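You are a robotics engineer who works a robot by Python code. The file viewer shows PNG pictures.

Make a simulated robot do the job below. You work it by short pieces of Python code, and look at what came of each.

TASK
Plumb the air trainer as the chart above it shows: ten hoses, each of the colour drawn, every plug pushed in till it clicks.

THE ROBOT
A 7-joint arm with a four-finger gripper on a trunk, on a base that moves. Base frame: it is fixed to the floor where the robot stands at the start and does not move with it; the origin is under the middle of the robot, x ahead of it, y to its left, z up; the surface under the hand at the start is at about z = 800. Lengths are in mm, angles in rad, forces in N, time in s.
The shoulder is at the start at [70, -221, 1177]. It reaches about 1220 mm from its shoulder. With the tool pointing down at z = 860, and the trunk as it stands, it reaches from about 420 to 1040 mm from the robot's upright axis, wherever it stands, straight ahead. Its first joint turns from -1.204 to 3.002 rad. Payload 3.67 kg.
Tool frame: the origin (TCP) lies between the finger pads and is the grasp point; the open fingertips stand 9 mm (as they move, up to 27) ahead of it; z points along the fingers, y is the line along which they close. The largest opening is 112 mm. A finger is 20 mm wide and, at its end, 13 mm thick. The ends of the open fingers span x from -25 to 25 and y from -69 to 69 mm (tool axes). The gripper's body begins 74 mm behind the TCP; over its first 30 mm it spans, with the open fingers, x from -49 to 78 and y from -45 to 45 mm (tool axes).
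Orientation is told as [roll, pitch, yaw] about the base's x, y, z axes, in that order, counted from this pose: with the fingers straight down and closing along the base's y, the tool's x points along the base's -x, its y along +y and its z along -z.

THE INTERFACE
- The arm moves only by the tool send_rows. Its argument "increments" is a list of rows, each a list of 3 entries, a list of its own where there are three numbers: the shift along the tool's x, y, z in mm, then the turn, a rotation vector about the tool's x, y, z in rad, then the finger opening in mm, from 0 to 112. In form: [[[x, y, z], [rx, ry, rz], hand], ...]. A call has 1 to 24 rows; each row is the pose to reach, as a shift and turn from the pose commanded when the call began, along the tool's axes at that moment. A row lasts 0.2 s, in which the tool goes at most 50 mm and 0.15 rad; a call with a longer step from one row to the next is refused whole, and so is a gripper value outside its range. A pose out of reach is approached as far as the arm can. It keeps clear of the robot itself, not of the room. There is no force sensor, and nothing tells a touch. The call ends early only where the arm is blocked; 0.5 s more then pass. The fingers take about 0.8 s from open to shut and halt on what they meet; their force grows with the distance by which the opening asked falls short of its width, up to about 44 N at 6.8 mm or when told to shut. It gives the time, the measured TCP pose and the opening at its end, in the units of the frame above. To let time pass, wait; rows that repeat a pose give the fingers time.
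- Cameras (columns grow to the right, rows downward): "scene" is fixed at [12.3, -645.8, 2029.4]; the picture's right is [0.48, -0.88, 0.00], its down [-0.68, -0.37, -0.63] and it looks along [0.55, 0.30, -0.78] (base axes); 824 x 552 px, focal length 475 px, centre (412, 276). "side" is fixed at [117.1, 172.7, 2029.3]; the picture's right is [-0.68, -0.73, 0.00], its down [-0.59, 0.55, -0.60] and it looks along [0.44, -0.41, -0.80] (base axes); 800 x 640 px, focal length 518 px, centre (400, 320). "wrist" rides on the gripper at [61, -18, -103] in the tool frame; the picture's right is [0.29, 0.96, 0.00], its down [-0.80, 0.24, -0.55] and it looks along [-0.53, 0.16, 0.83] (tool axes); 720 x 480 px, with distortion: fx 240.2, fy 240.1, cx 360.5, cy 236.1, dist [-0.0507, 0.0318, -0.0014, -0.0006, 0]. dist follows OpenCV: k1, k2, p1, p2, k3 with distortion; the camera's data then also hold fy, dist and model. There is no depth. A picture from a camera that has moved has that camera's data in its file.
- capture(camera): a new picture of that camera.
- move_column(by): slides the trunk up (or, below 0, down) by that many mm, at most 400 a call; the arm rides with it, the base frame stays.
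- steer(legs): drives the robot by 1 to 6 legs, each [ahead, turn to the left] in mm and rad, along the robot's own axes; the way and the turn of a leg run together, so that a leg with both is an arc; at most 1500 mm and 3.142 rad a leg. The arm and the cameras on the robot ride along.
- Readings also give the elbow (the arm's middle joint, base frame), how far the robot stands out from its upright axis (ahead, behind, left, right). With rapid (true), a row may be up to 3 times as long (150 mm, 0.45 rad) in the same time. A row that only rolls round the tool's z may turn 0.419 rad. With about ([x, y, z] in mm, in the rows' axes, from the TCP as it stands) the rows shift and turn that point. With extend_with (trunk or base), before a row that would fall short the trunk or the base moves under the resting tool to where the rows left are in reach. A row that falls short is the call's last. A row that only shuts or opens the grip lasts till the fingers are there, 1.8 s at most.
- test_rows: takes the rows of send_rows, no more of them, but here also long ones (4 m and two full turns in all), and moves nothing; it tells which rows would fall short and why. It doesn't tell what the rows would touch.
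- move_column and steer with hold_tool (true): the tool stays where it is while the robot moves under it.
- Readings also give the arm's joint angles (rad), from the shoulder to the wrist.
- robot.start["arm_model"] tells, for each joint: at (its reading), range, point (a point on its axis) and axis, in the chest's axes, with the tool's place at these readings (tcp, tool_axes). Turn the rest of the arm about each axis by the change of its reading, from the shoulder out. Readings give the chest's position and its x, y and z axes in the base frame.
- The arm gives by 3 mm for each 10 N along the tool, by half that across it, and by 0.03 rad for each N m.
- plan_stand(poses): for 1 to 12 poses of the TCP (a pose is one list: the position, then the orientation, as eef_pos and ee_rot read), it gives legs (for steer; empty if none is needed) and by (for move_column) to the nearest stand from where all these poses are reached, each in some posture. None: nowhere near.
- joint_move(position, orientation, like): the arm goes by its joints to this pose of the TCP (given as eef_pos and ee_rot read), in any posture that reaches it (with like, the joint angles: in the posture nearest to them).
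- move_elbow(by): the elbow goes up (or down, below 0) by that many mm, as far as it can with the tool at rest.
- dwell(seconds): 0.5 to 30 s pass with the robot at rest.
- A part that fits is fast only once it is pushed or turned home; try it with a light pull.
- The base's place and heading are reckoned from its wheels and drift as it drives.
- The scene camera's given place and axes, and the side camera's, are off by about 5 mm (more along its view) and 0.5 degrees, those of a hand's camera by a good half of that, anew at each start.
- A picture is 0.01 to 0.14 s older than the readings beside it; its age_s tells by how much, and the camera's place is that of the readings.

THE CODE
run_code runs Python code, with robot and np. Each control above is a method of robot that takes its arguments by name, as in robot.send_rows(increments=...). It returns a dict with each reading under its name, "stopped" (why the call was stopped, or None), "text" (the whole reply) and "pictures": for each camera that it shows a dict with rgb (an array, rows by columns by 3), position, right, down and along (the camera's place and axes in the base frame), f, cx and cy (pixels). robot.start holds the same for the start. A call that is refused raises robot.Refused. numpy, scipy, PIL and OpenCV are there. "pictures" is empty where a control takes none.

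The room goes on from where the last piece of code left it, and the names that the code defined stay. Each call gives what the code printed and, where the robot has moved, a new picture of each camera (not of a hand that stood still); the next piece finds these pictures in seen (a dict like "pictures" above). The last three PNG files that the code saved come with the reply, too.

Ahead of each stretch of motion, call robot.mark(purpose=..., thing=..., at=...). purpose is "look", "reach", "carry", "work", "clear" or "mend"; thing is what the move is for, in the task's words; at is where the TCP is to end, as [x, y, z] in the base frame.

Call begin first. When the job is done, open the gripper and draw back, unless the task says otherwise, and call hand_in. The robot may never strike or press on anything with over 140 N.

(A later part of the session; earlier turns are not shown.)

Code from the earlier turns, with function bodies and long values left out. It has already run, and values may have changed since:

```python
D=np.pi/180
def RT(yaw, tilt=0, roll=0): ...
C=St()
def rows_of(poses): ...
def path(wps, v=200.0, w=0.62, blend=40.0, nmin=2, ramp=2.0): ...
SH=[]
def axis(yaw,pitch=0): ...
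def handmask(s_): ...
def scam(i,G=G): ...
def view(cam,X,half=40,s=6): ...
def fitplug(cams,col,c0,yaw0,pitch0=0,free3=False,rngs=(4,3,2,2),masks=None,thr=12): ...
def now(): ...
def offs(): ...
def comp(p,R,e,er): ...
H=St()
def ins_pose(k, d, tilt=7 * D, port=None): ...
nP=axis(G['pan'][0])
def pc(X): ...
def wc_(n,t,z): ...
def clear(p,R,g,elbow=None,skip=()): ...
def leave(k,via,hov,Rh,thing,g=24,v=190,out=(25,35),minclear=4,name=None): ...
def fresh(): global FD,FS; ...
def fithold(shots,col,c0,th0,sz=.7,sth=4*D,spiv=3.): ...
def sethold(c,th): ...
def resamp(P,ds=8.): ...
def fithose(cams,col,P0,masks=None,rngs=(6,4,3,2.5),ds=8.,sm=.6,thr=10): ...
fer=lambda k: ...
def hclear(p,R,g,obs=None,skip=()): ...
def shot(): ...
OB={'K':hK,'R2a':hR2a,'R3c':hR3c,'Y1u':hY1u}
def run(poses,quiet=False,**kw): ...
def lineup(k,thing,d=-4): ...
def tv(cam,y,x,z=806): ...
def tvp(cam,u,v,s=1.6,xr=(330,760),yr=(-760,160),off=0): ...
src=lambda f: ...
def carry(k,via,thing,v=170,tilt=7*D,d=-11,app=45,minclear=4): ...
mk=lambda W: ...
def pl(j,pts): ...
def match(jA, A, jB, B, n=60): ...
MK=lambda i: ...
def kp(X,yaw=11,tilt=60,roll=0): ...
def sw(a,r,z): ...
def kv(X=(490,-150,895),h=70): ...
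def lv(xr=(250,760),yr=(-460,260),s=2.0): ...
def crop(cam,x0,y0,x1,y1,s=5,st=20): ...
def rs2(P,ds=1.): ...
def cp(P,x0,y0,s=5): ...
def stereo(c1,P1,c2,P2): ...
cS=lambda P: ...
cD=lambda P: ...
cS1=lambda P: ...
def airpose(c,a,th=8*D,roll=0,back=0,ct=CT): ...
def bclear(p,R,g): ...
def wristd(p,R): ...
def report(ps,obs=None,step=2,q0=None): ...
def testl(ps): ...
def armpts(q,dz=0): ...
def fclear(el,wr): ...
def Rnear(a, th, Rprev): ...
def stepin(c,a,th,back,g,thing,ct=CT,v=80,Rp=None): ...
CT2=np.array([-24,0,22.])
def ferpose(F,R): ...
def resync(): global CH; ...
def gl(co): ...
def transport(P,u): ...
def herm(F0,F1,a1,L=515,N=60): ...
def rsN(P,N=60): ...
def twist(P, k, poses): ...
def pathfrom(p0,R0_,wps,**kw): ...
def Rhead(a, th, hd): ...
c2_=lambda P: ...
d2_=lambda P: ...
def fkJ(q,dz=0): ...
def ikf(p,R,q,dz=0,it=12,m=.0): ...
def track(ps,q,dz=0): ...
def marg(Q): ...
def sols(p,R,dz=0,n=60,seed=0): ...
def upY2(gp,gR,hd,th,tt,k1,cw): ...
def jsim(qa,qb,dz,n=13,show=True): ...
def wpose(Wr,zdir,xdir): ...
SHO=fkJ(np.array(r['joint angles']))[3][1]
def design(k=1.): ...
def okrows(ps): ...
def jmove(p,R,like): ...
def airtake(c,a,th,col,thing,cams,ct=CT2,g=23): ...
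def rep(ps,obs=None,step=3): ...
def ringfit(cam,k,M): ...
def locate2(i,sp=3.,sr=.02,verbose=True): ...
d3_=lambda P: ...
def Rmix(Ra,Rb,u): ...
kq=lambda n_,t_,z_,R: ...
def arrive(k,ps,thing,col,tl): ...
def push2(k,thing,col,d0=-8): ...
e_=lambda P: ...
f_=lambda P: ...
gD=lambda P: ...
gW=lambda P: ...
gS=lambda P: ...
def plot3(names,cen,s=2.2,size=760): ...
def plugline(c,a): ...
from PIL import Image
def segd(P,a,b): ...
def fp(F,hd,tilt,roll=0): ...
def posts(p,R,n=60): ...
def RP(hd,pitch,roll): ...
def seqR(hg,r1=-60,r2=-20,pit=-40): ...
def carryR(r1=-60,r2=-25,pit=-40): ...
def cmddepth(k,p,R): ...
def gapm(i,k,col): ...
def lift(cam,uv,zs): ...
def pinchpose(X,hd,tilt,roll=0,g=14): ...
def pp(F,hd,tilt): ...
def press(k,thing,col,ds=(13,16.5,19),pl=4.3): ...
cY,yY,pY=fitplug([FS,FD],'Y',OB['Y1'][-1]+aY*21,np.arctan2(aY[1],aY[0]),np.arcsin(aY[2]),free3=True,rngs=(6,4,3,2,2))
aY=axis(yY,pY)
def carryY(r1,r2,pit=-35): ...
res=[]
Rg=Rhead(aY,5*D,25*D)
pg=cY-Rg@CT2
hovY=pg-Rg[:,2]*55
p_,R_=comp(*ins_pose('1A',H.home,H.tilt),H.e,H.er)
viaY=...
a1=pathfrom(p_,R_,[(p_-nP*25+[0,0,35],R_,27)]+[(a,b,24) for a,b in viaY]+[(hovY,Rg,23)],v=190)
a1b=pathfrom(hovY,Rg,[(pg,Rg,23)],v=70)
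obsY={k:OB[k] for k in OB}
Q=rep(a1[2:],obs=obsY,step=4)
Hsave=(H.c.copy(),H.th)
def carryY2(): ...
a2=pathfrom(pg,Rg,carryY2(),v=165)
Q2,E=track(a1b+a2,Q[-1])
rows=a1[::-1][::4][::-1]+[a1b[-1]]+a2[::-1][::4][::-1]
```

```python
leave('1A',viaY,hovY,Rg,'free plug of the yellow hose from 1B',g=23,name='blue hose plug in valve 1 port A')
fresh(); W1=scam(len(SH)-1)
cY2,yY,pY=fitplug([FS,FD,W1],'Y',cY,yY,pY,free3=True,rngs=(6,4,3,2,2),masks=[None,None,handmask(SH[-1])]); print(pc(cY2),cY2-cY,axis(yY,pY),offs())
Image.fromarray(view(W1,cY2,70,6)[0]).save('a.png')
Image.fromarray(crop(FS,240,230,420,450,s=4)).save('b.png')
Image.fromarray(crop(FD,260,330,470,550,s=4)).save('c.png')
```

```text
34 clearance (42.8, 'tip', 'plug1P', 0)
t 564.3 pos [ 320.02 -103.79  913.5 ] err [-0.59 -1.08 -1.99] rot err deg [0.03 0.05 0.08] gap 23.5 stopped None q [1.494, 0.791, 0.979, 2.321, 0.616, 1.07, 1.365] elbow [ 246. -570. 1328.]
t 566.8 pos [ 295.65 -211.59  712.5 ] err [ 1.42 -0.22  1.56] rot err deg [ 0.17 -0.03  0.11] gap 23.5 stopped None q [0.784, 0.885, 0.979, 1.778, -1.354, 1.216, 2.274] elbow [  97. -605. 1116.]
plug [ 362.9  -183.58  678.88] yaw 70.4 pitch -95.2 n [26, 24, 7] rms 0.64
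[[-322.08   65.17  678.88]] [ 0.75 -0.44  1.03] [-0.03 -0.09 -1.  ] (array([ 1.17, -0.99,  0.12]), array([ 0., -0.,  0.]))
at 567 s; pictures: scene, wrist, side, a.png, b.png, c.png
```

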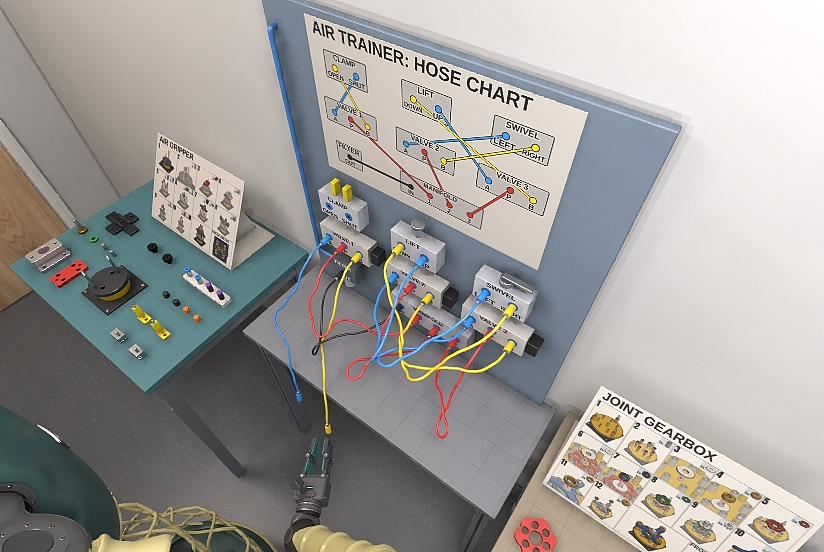

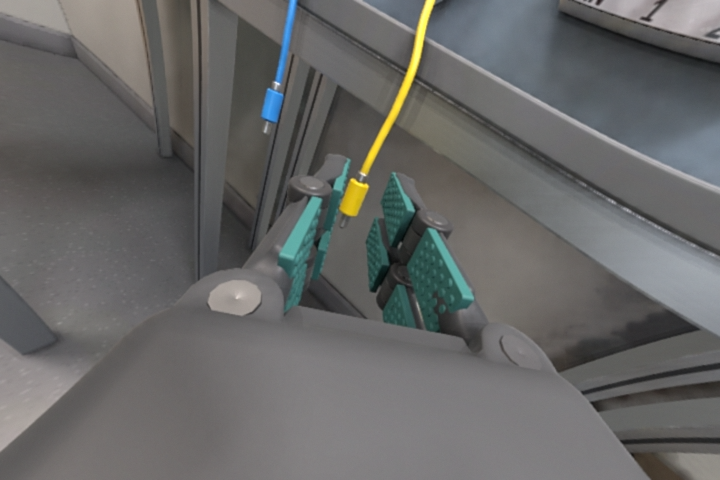

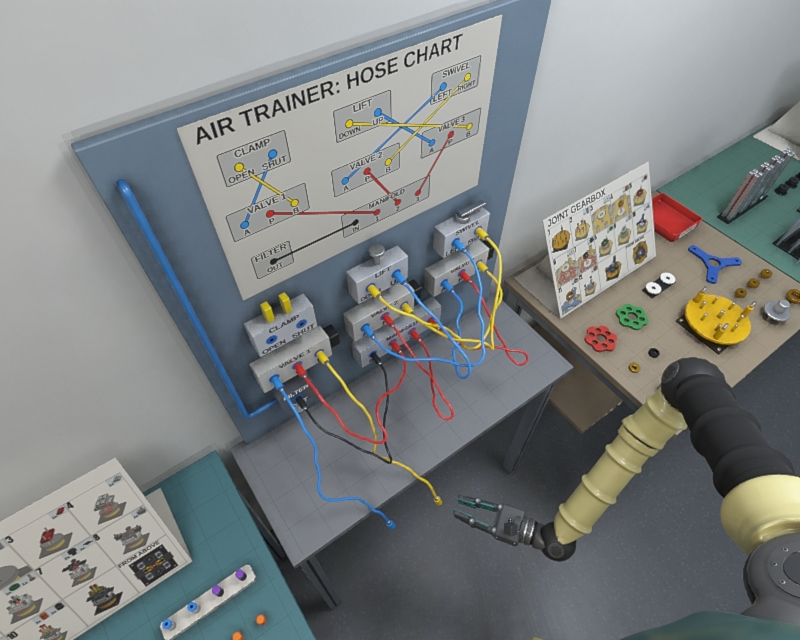

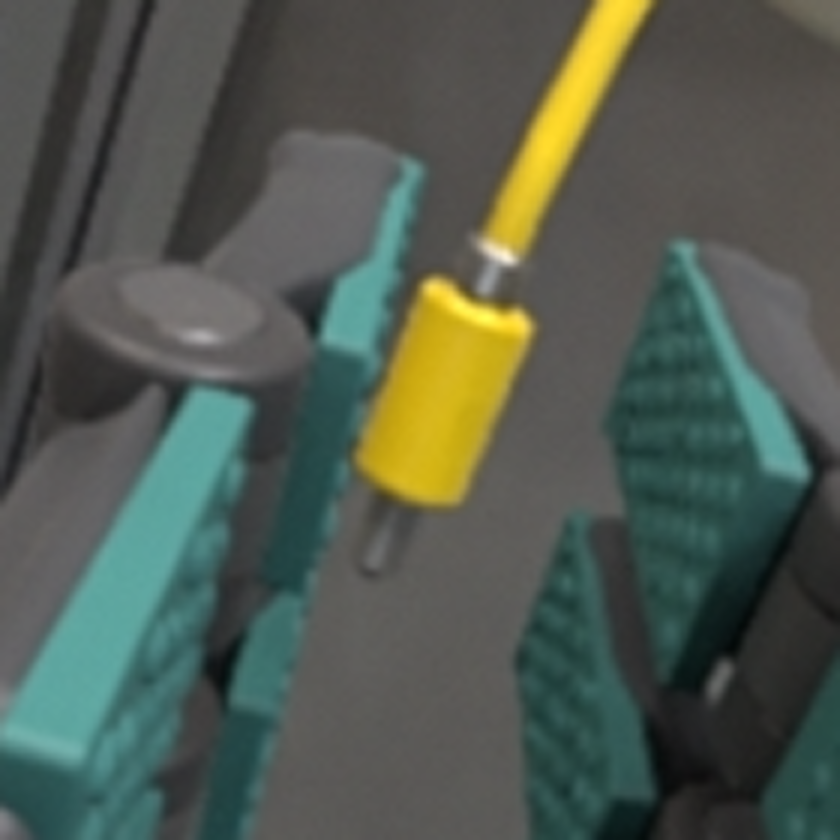

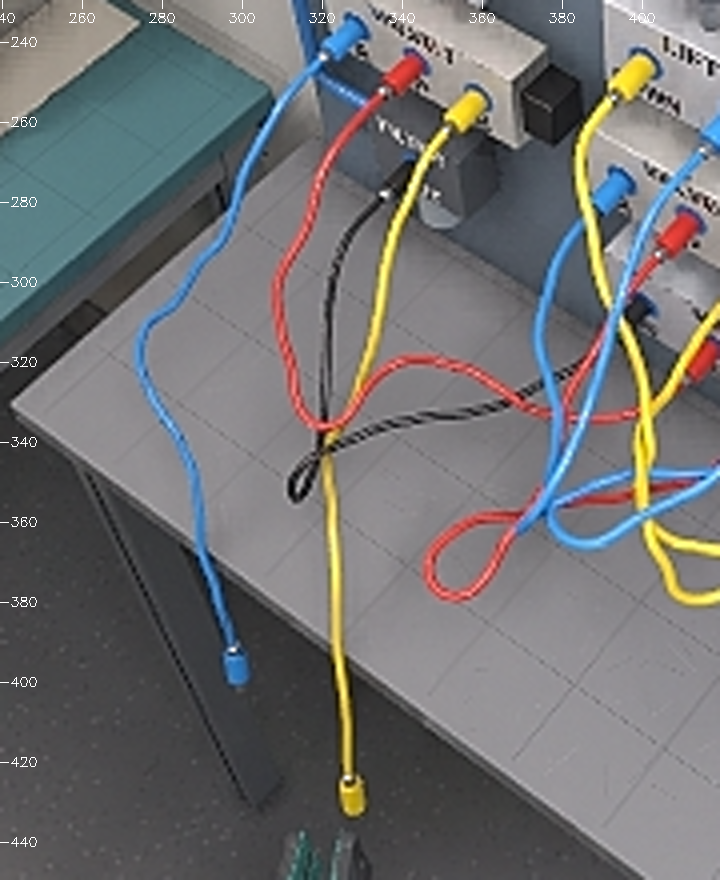

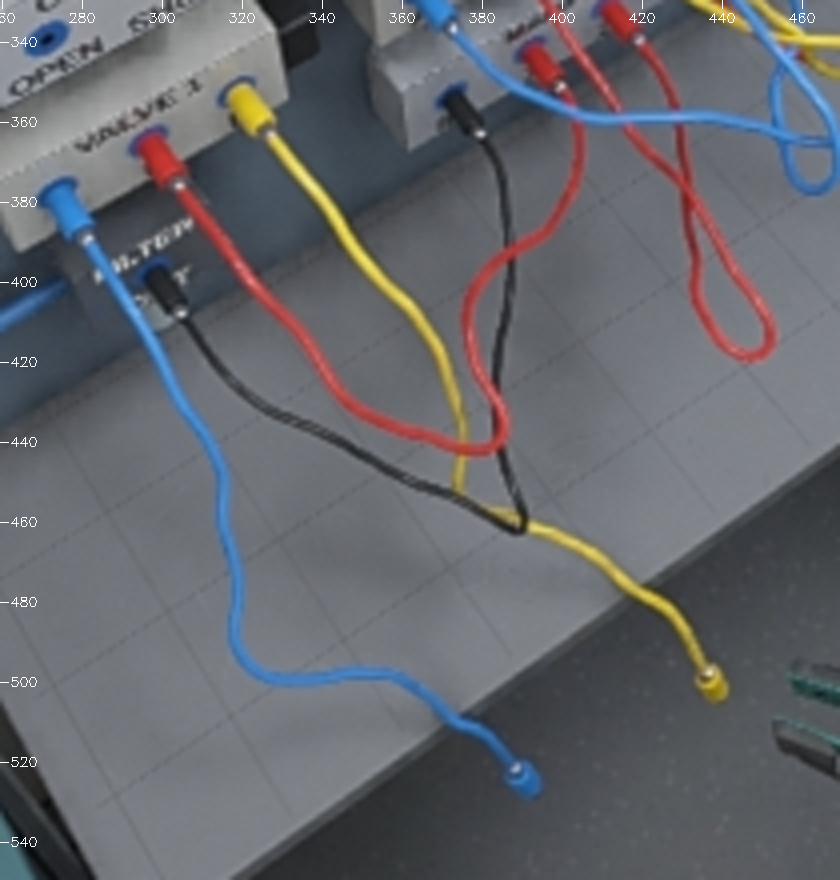

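```python
def tr(S,Dd,col):
    P=stereo(FS,cp(S,240,230,4),FD,cp(Dd,260,330,4))
    return fithose([FS,FD],col,P) if col!='K' else resamp(P,8.)
OB['Y1']=tr([(447,128),(415,175),(390,245),(378,320),(358,395),(330,440),(332,520),(336,620),(345,700),(348,780)],[(269,133),(320,195),(362,268),(410,310),(445,365),(463,430),(458,488),(490,512),(550,533),(600,558),(630,585),(672,610),(706,675)],'Y')
OB['R1']=tr([(385,92),(335,150),(313,220),(278,290),(290,370),(305,418),(332,426),(360,400),(390,365),(430,360),(490,378),(540,412),(600,420),(650,412),(688,378)],[(179,184),(215,238),(260,300),(300,340),(345,403),(410,433),(470,451),(503,435),(490,385),(468,320),(485,270),(545,235),(578,170),(578,125),(560,87)],'R')
OB['B1']=tr([(322,62),(275,115),(243,175),(222,240),(195,272),(175,305),(145,330),(142,365),(165,415),(190,465),(200,545),(218,590),(233,650)],[(87,239),(140,320),(178,400),(212,445),(224,500),(235,570),(236,650),(270,680),(330,677),(395,675),(450,715),(490,733),(516,769)],'B')
OB['K']=tr([(385,195),(342,245),(326,310),(326,400),(318,455),(300,498),(292,485),(315,455),(400,420),(490,408),(570,372)],[(181,313),(235,390),(275,417),(400,470),(465,500),(518,531),(524,520),(500,440),(500,350),(510,250),(500,170)],'K'); OB['K']=np.vstack([OB['K'],np.linspace(OB['K'][-1],fer('IN'),6)[1:]])
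for k in ['Y1','R1','B1','K']: print(k, np.round(pc(resamp(OB[k],30.))).astype(int).tolist())
plot3(['K','R1','Y1','B1'],(-170,170,920),s=1.4,size=760)
cY,yY,pY=fitplug([FS,FD,W1],'Y',cY2,yY,pY,free3=True,rngs=(4,3,2,2)); aY=axis(yY,pY); p,R=now(); print(R.T@(cY-p),R.T@aY)
```

```text
hose Y N 66 seen [65, 63] len 518
hose R N 75 seen [74, 74] len 555
hose B N 66 seen [64, 66] len 519
Y1 [[-34, 175, 1075], [-63, 171, 1065], [-88, 167, 1049], [-111, 164, 1029], [-131, 155, 1008], [-150, 149, 985], [-165, 150, 959], [-180, 153, 932], [-191, 164, 906], [-203, 162, 879], [-221, 144, 863], [-240, 126, 848], [-259, 111, 829], [-275, 100, 806], [-289, 86, 782], [-300, 78, 755], [-309, 74, 727], [-318, 69, 698]]
R1 [[-33, 230, 1070], [-62, 228, 1071], [-90, 227, 1064], [-115, 221, 1050], [-138, 215, 1034], [-163, 213, 1018], [-181, 200, 1000], [-195, 181, 983], [-209, 161, 967], [-200, 138, 961], [-173, 135, 972], [-147, 125, 979], [-129, 102, 976], [-131, 77, 988], [-128, 58, 984], [-117, 46, 960], [-102, 26, 946], [-84, 3, 944], [-60, -14, 946], [-32, -14, 952]]
B1 [[-35, 285, 1072], [-65, 285, 1068], [-93, 284, 1055], [-116, 285, 1035], [-136, 283, 1013], [-155, 286, 990], [-173, 297, 968], [-192, 305, 945], [-210, 318, 925], [-228, 311, 902], [-237, 289, 883], [-244, 265, 866], [-255, 246, 845], [-268, 236, 820], [-280, 226, 793], [-287, 215, 766], [-292, 208, 736], [-299, 198, 708]]
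K [[-33, 250, 948], [-63, 249, 944], [-90, 245, 935], [-116, 232, 927], [-138, 216, 918], [-159, 198, 907], [-182, 182, 898], [-207, 166, 893], [-233, 155, 898], [-231, 151, 925], [-206, 143, 933], [-181, 128, 936], [-157, 111, 936], [-134, 92, 932], [-111, 74, 934], [-86, 58, 940], [-65, 46, 950], [-36, 40, 948]]
plug [ 364.6  -182.75  683.7 ] yaw 31.3 pitch -106.3 n [23, 26, 26] rms 0.26
[-18.17   0.28  78.  ] [-0.98 -0.11 -0.16]
at 567 s; pictures: a.png
```

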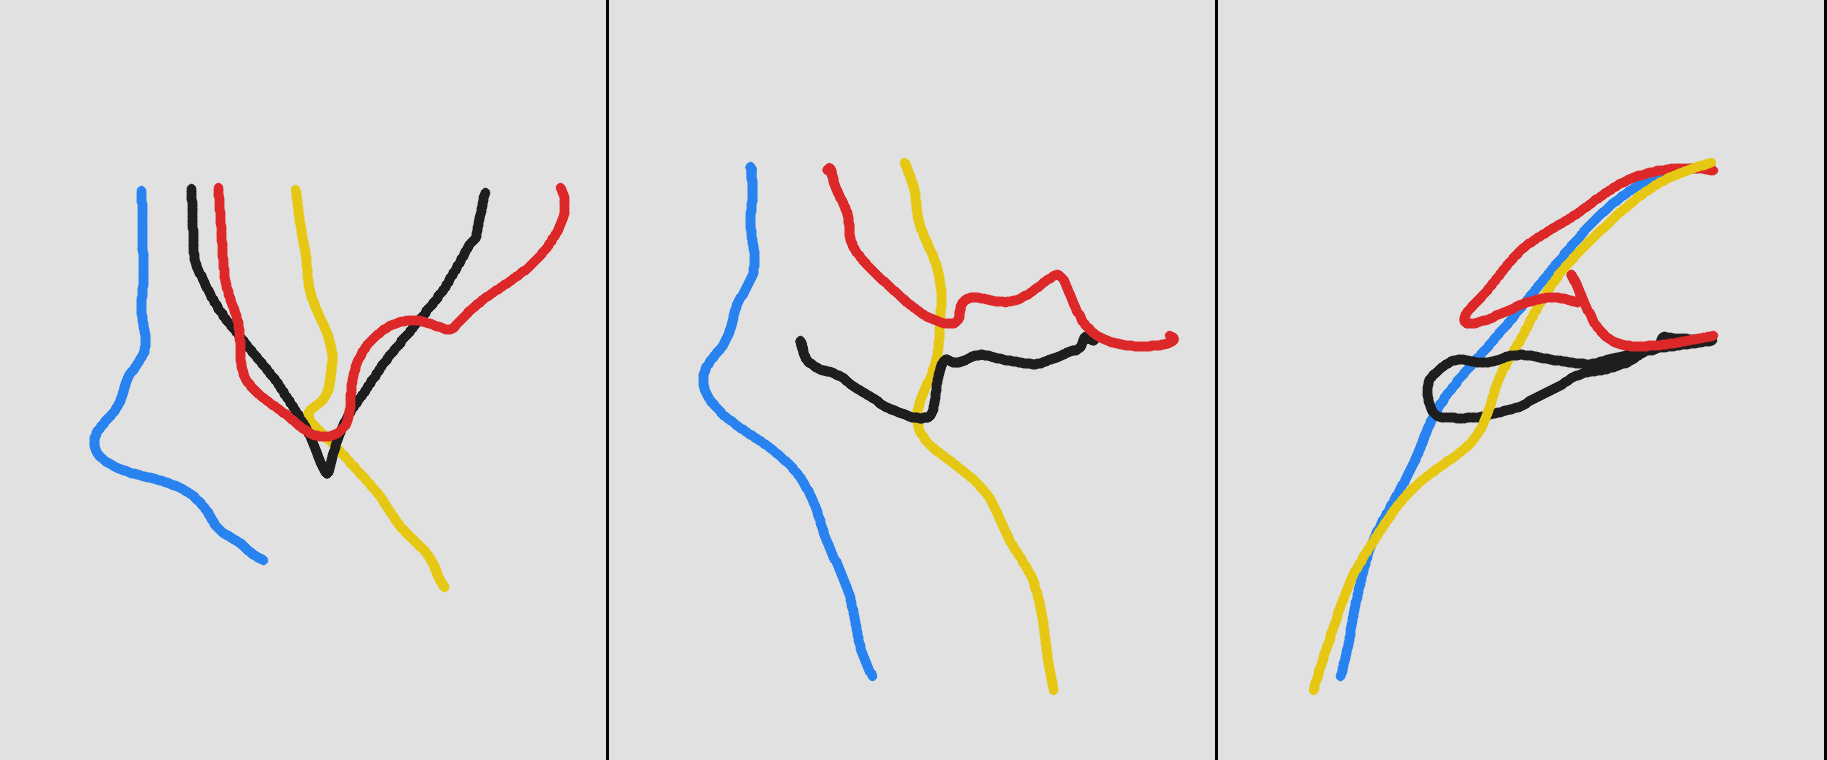

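```python
airtake(cY,aY,5*D,'Y','free plug of the yellow hose from 1B',[W1])
```

```text
clear (331.4, 'tip', 'plugIN', 5) (43.0, 'tip', 'bench')
t 568.4 pos [ 353.74 -185.96  714.2 ] err [0.84 0.41 0.24] rot err deg [ 0.09 -0.01  0.14] gap 23.5 stopped None q [0.894, 0.878, 1.021, 1.85, -1.005, 0.972, 2.196] elbow [ 127. -604. 1141.]
plug [ 365.1  -182.56  683.33] yaw -147.2 pitch -74.5 n [26, 23] rms 0.27
before closing, in tool [-24.06   0.    21.79] [-1.   0.   0.1]
t 569.3 pos [ 354.04 -184.76  713.9 ] err [ 1.14  1.61 -0.06] rot err deg [0.11 0.13 0.07] gap 15.6 stopped None q [0.894, 0.876, 1.021, 1.848, -1.007, 0.972, 2.197] elbow [ 128. -602. 1143.]
held [-23.96   0.    21.18] 5.504765565376609
in hand [-23.49  21.29] angle 5.3 [-1.18  1.4  -0.09  0.16 -0.1   0.16]
at 569 s; pictures: scene, wrist, side, a.png
```

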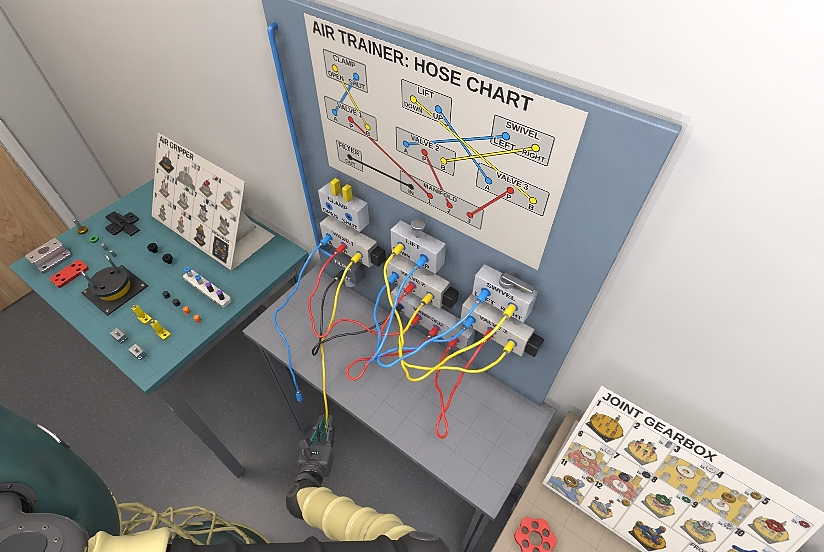

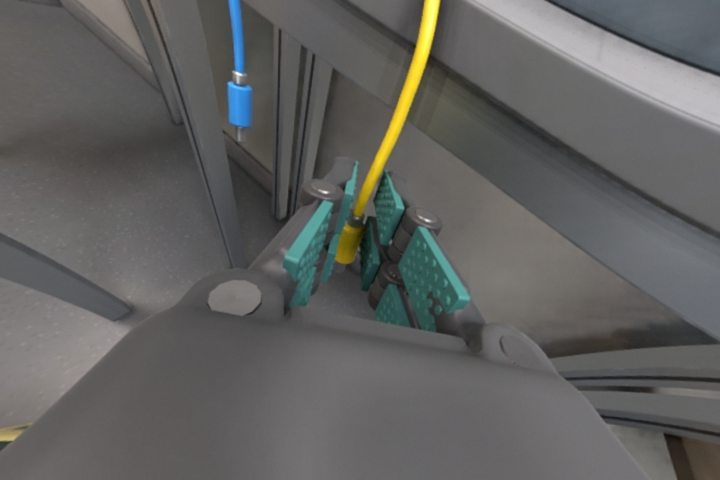

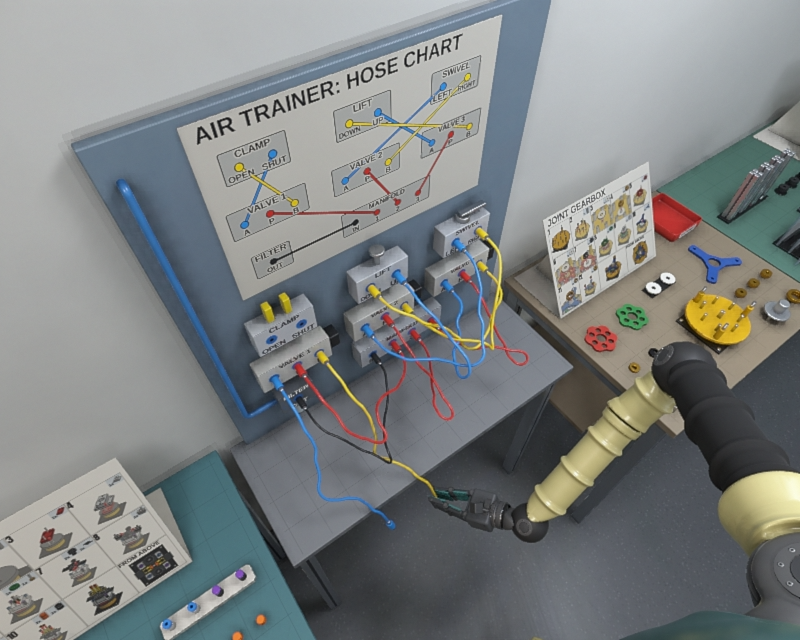

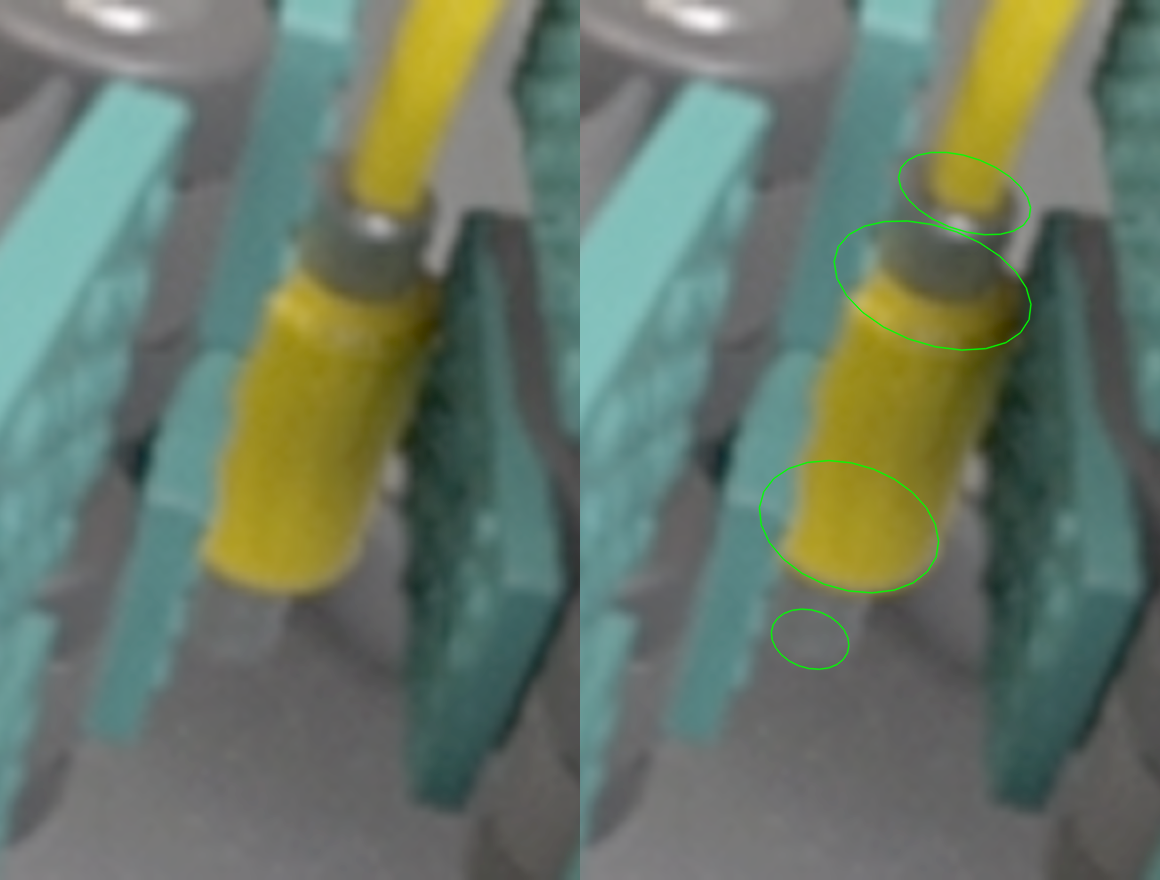

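```python
Rg=C.R.copy()
wp=[ferpose(wc_(-366,88,745),Rmix(Rg,RT(175*D,0),.3)),ferpose(wc_(-382,152,838),RT(165*D,-14*D)),ferpose(wc_(-355,238,920),RT(162*D,5*D)),ferpose(wc_(-300,256,1055),RT(195*D,18*D))]
ps=path([(a,b,6) for a,b in wp],v=160,w=.58)
Q=rep(ps,obs={k:OB[k] for k in OB if k!='Y1'},step=4); assert okrows(ps)
robot.mark(purpose='carry',thing='yellow hose plug to clamp port OPEN',at=ins_pose('OPEN',-11,6.6*D)[0].tolist())
run(ps); shot(); fresh()
Image.fromarray(crop(FD,240,330,470,550,s=4)).save('c.png')
```

```text
[ 348. -183.  719.] [ 0.9   0.89  1.02  1.89 -0.93  0.97  2.15] 0.0 [ 127. -606. 1145.] (104.5, 'tip', 'B1') (43.3, 'tip', 'bench')
[ 311. -150.  772.] [ 1.04  0.88  1.03  2.16 -0.22  1.07  1.86] 0.0 [ 161. -603. 1183.] (109.1, 'tip', 'B1') (60.5, 'tip', 'bench')
[ 312. -110.  828.] [1.16 0.77 1.16 2.22 0.44 1.3  1.88] 0.0 [ 221. -559. 1205.] (99.8, 'tip', 'B1') (71.3, 'tip', 'bench')
[335. -49. 898.] [1.25 0.65 1.35 2.12 1.05 1.38 1.85] 0.0 [ 273. -510. 1233.] (90.4, 'tip', 'B1') (95.5, 'tip', 'bench')
[380.  -4. 991.] [1.36 0.56 1.47 1.95 1.5  1.47 1.49] 0.0 [ 311. -468. 1278.] (99.9, 'cam', 'R1') (163.4, 'tip', 'bench')
[ 418.    5. 1073.] [1.45 0.49 1.53 1.81 1.72 1.65 1.07] 0.0 [ 336. -434. 1321.] (107.6, 'tip', 'R1') (240.4, 'tip', 'bench')
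rows 21 margin 0.29 max step 0.19 panel (170.7, 'cam', 'plug1A', 19) hose (85.3, 'cam', 'R1', 14) bench (43.3, 'tip', 'bench')
every row is in reach
t 574.0 pos [ 416.89    4.09 1072.2 ] err [-0.95 -0.82 -0.42] rot err deg [-0.04 -0.26  0.14] gap 15.6 stopped None q [1.454, 0.485, 1.524, 1.813, 1.716, 1.648, 1.07] elbow [ 336. -435. 1326.]
at 574 s; pictures: scene, wrist, side, c.png
```

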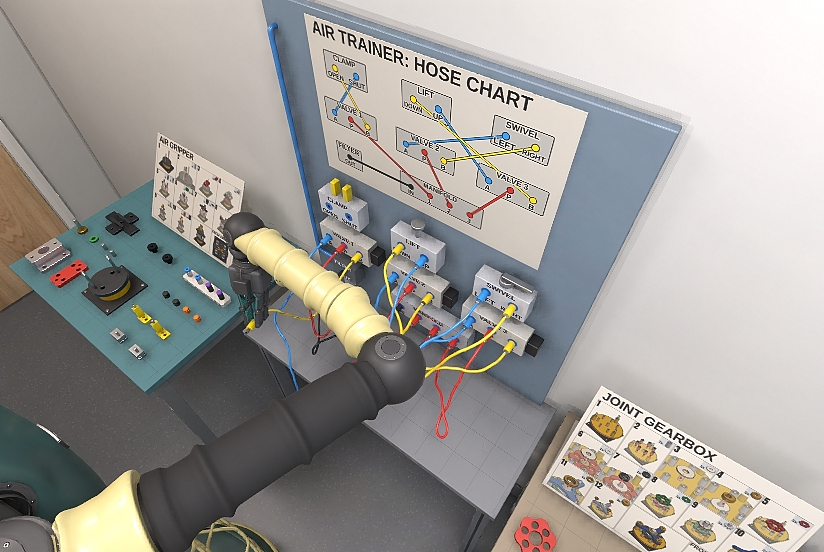

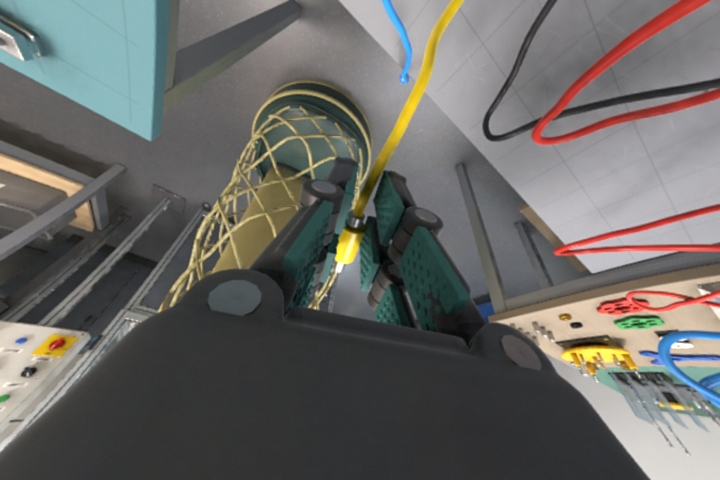

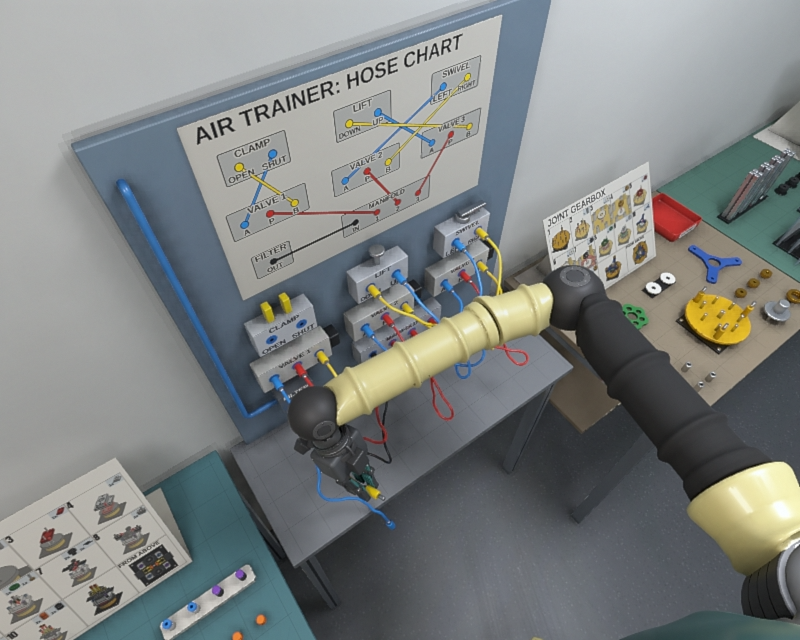

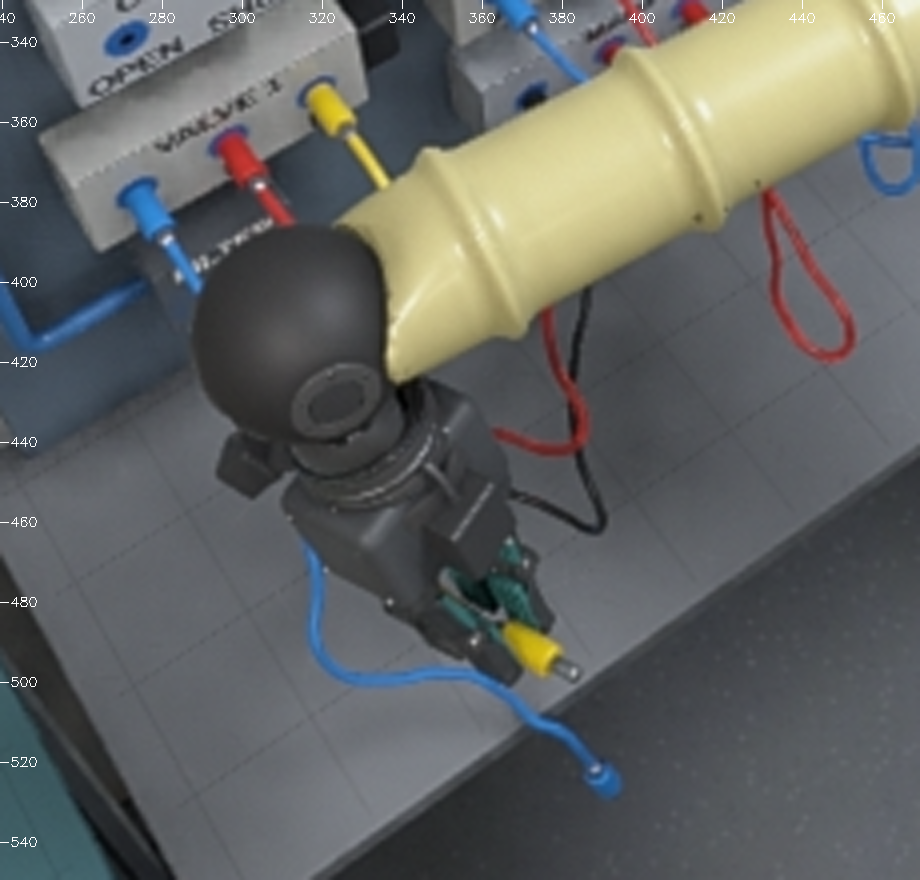

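```python
Image.fromarray(crop(FS,230,230,400,380,s=5)).save('a.png')
tl=6.7*D
wp=[ferpose(wc_(-235,252,1140),RT(262*D,16*D)),ferpose(wc_(-150,257,1190),RT(330*D,11*D)),ferpose(wc_(-100,263,1199),RT(352.5*D,7.5*D)),ins_pose('OPEN',-11,tl)]
ps=path([(a,b,6) for a,b in wp],v=150,w=.6,blend=25)
Q=rep(ps,obs={k:OB[k] for k in OB if k!='Y1'},step=4); okrows(ps); print(clear(*ins_pose('OPEN',14,tl),16))
```

```text
[ 425.    4. 1084.] [1.47 0.47 1.53 1.8  1.71 1.69 0.93] 0.0 [ 340. -426. 1331.] (106.1, 'tip', 'R1') (251.7, 'tip', 'bench')
[ 448.    1. 1118.] [1.53 0.43 1.52 1.78 1.66 1.78 0.47] 0.0 [ 349. -409. 1359.] (111.9, 'tip', 'R1') (286.5, 'tip', 'bench')
[ 472.   -2. 1153.] [1.59 0.42 1.52 1.79 1.58 1.81 0.  ] 0.0 [ 351. -404. 1386.] (127.0, 'tip', 'R1') (321.3, 'tip', 'bench')
[ 502.   -6. 1175.] [ 1.62  0.44  1.53  1.79  1.5   1.77 -0.5 ] 0.0 [ 348. -412. 1403.] (123.2, 'tip', 'R1') (344.0, 'tip', 'bench')
[ 533.  -10. 1195.] [ 1.64  0.47  1.55  1.78  1.46  1.69 -1.02] 0.0 [ 341. -427. 1412.] (123.0, 'tip', 'R1') (364.9, 'tip', 'bench')
[ 574.  -14. 1212.] [ 1.65  0.49  1.57  1.7   1.48  1.6  -1.58] 0.0 [ 337. -436. 1415.] (124.9, 'tip', 'R1') (382.9, 'tip', 'bench')
[ 644.  -21. 1216.] [ 1.64  0.45  1.59  1.49  1.52  1.57 -1.97] 0.0 [ 346. -414. 1411.] (117.6, 'tip', 'R1') (387.8, 'tip', 'bench')
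rows 26 margin 0.2 max step 0.15 panel (37.1, 'tip', 'top', 25) hose (106.1, 'tip', 'R1', 1) bench (243.9, 'tip', 'bench')
every row is in reach
(12.0, 'tip', 'top')
at 574 s; pictures: scene, wrist, side, a.png
```

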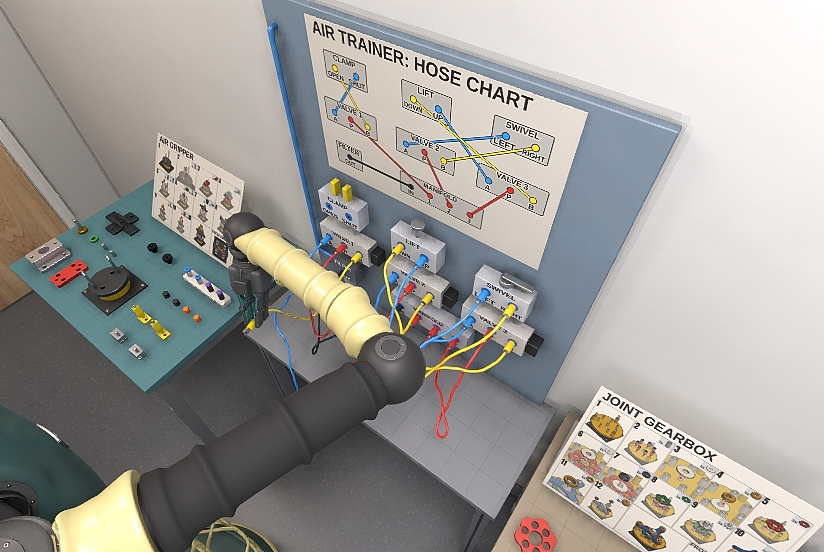

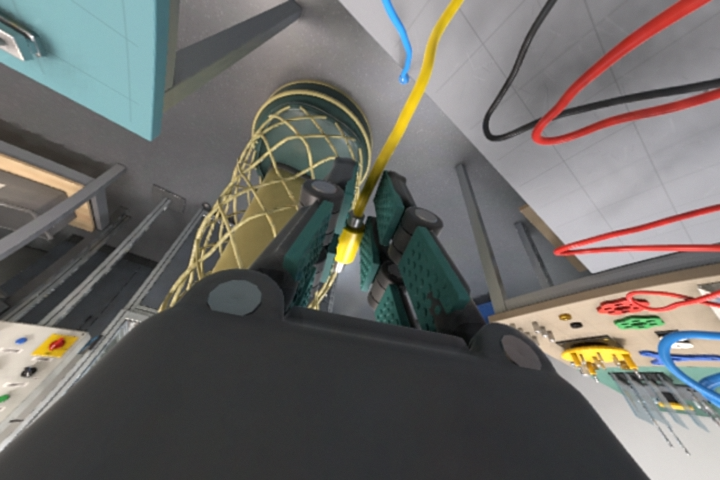

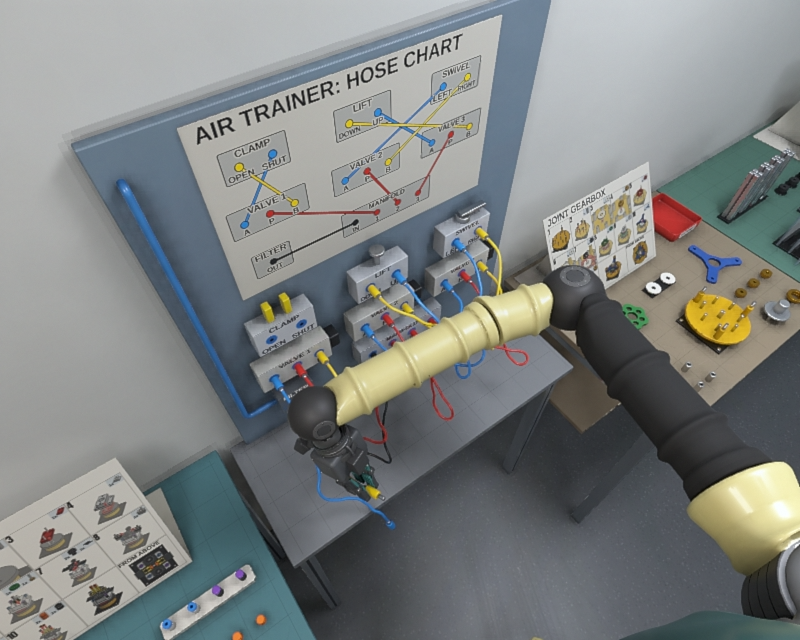

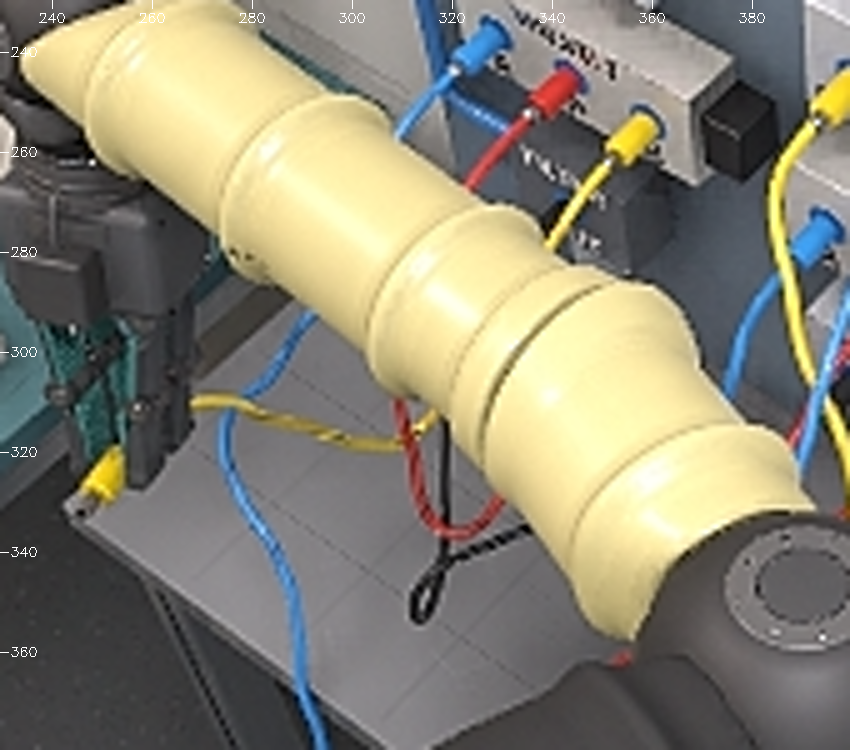

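```python
ft=arrive('OPEN',ps,'yellow hose plug to clamp port OPEN','Y',tl)
fresh(); Image.fromarray(crop(FD,240,310,470,550,s=4)).save('c.png')
```

```text
t 579.2 pos [ 608.16  -14.44 1217.7 ] err [0.54 1.98 0.47] rot err deg [ 0.31 -0.25  0.15] gap 15.6 stopped None q [1.705, 0.475, 1.496, 1.602, 1.566, 1.508, -1.888] elbow [ 336. -429. 1438.]
t 580.1 pos [ 642.69  -21.4  1217.2 ] err [-1.1  -0.37  0.93] rot err deg [ 0.27 -0.1   0.14] gap 15.6 stopped None q [1.7, 0.443, 1.491, 1.489, 1.583, 1.506, -1.972] elbow [ 343. -414. 1441.]
locate [ 1.44 -0.25  0.48] [-0.04  0.07 -0.17] bias 0.13 [('OPEN', 14), ('1B', 19), ('OUT', 12), ('2A', 22), ('2P', 17), ('IN', 16), ('M1', 12), ('M2', 14)] rms 0.42
tip vs OPEN depth -9.9 left -0.2 up 0.4 | axis left -0.0 up 1.4 deg
in hand [-23.23  21.54] angle 6.7 [-0.59  0.54  0.06  0.14  0.49  0.09]
at 580 s; pictures: scene, wrist, side, a.png, c.png
```

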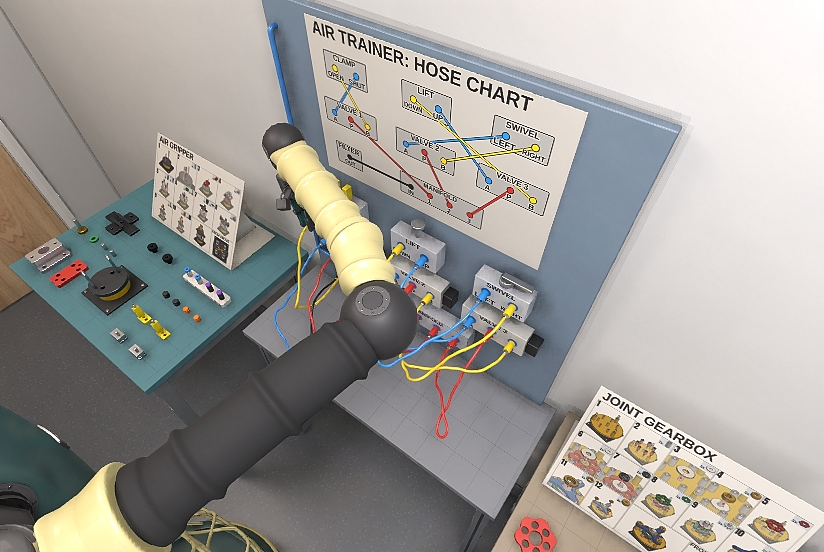

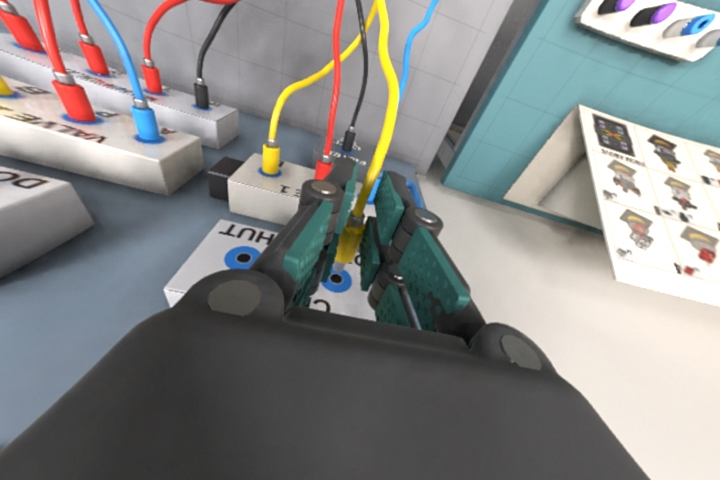

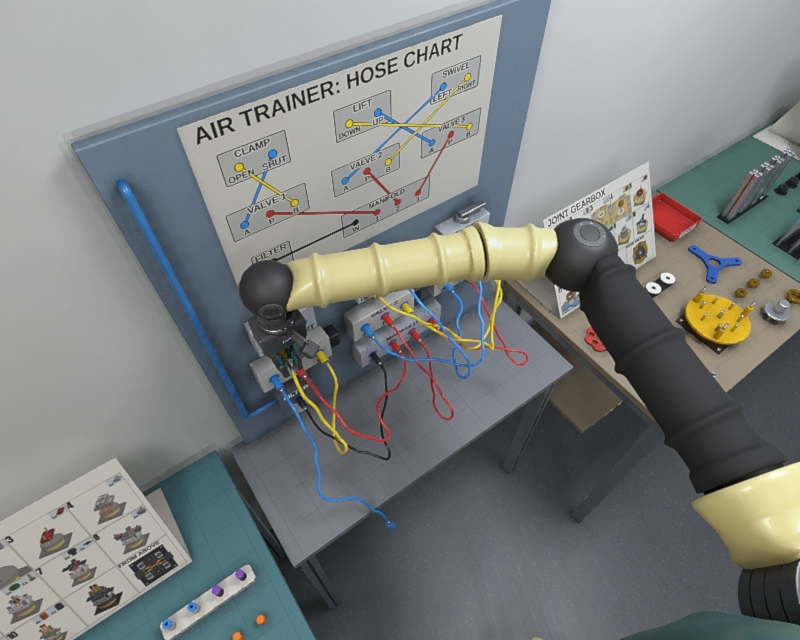

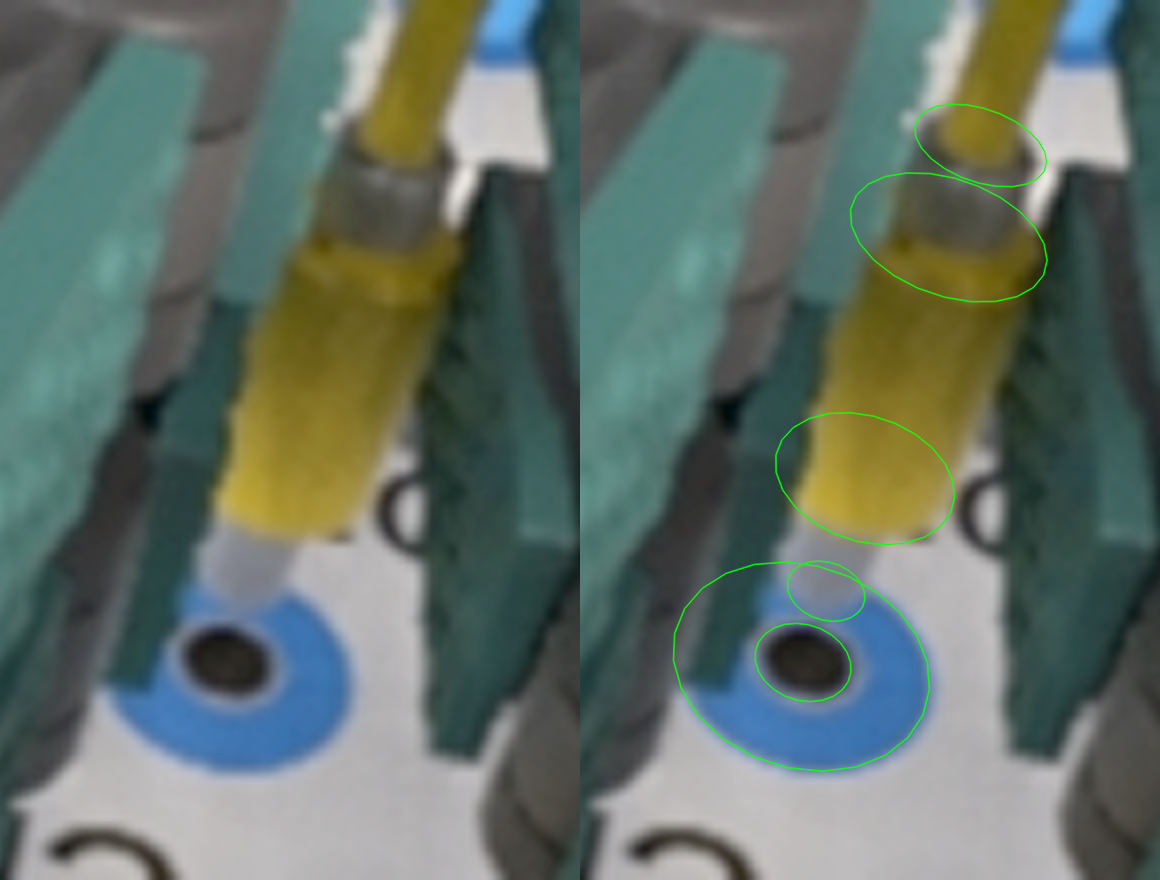

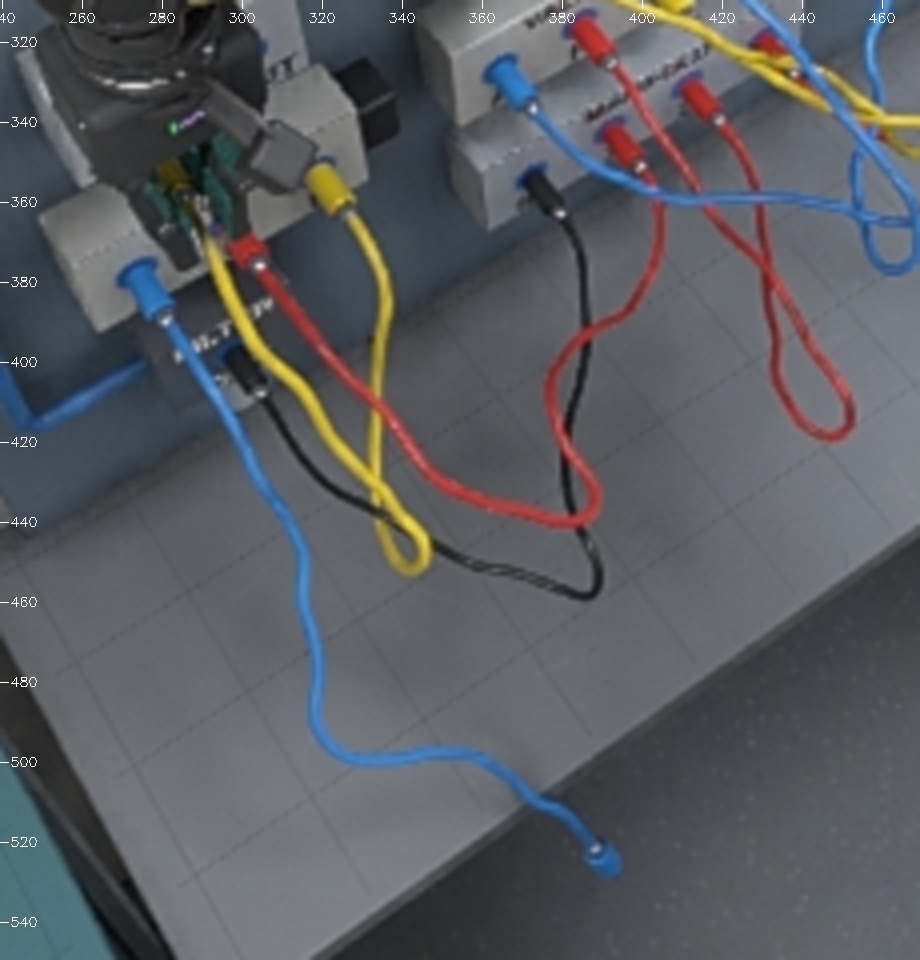

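```python
sethold(*ft); H.tilt=7.7*D
lineup('OPEN','yellow hose plug to clamp port OPEN',-4)
print(fithold([len(SH)-1],'Y',H.c.copy(),H.th,sz=.7,sth=3*D),H.e)
```

```text
locate [ 1.06 -0.34  0.19] [-0.07  0.22 -0.17] bias 0.05 [('OPEN', 15), ('1B', 19), ('OUT', 17), ('2A', 22), ('2P', 16), ('IN', 13), ('M1', 10), ('M2', 15)] rms 0.41
tip vs OPEN depth -3.9 left 0.7 up -1.2 | axis left 0.0 up 0.8 deg
in hand [-23.4   21.55] angle 6.7 [-0.29  0.33 -0.02  0.02 -0.01 -0.06]
(array([-23.4 ,   0.  ,  21.55]), np.float64(0.11695839197671373)) [ 1.37  0.31 -0.61]
at 581 s; pictures: scene, wrist, side, a.png
```

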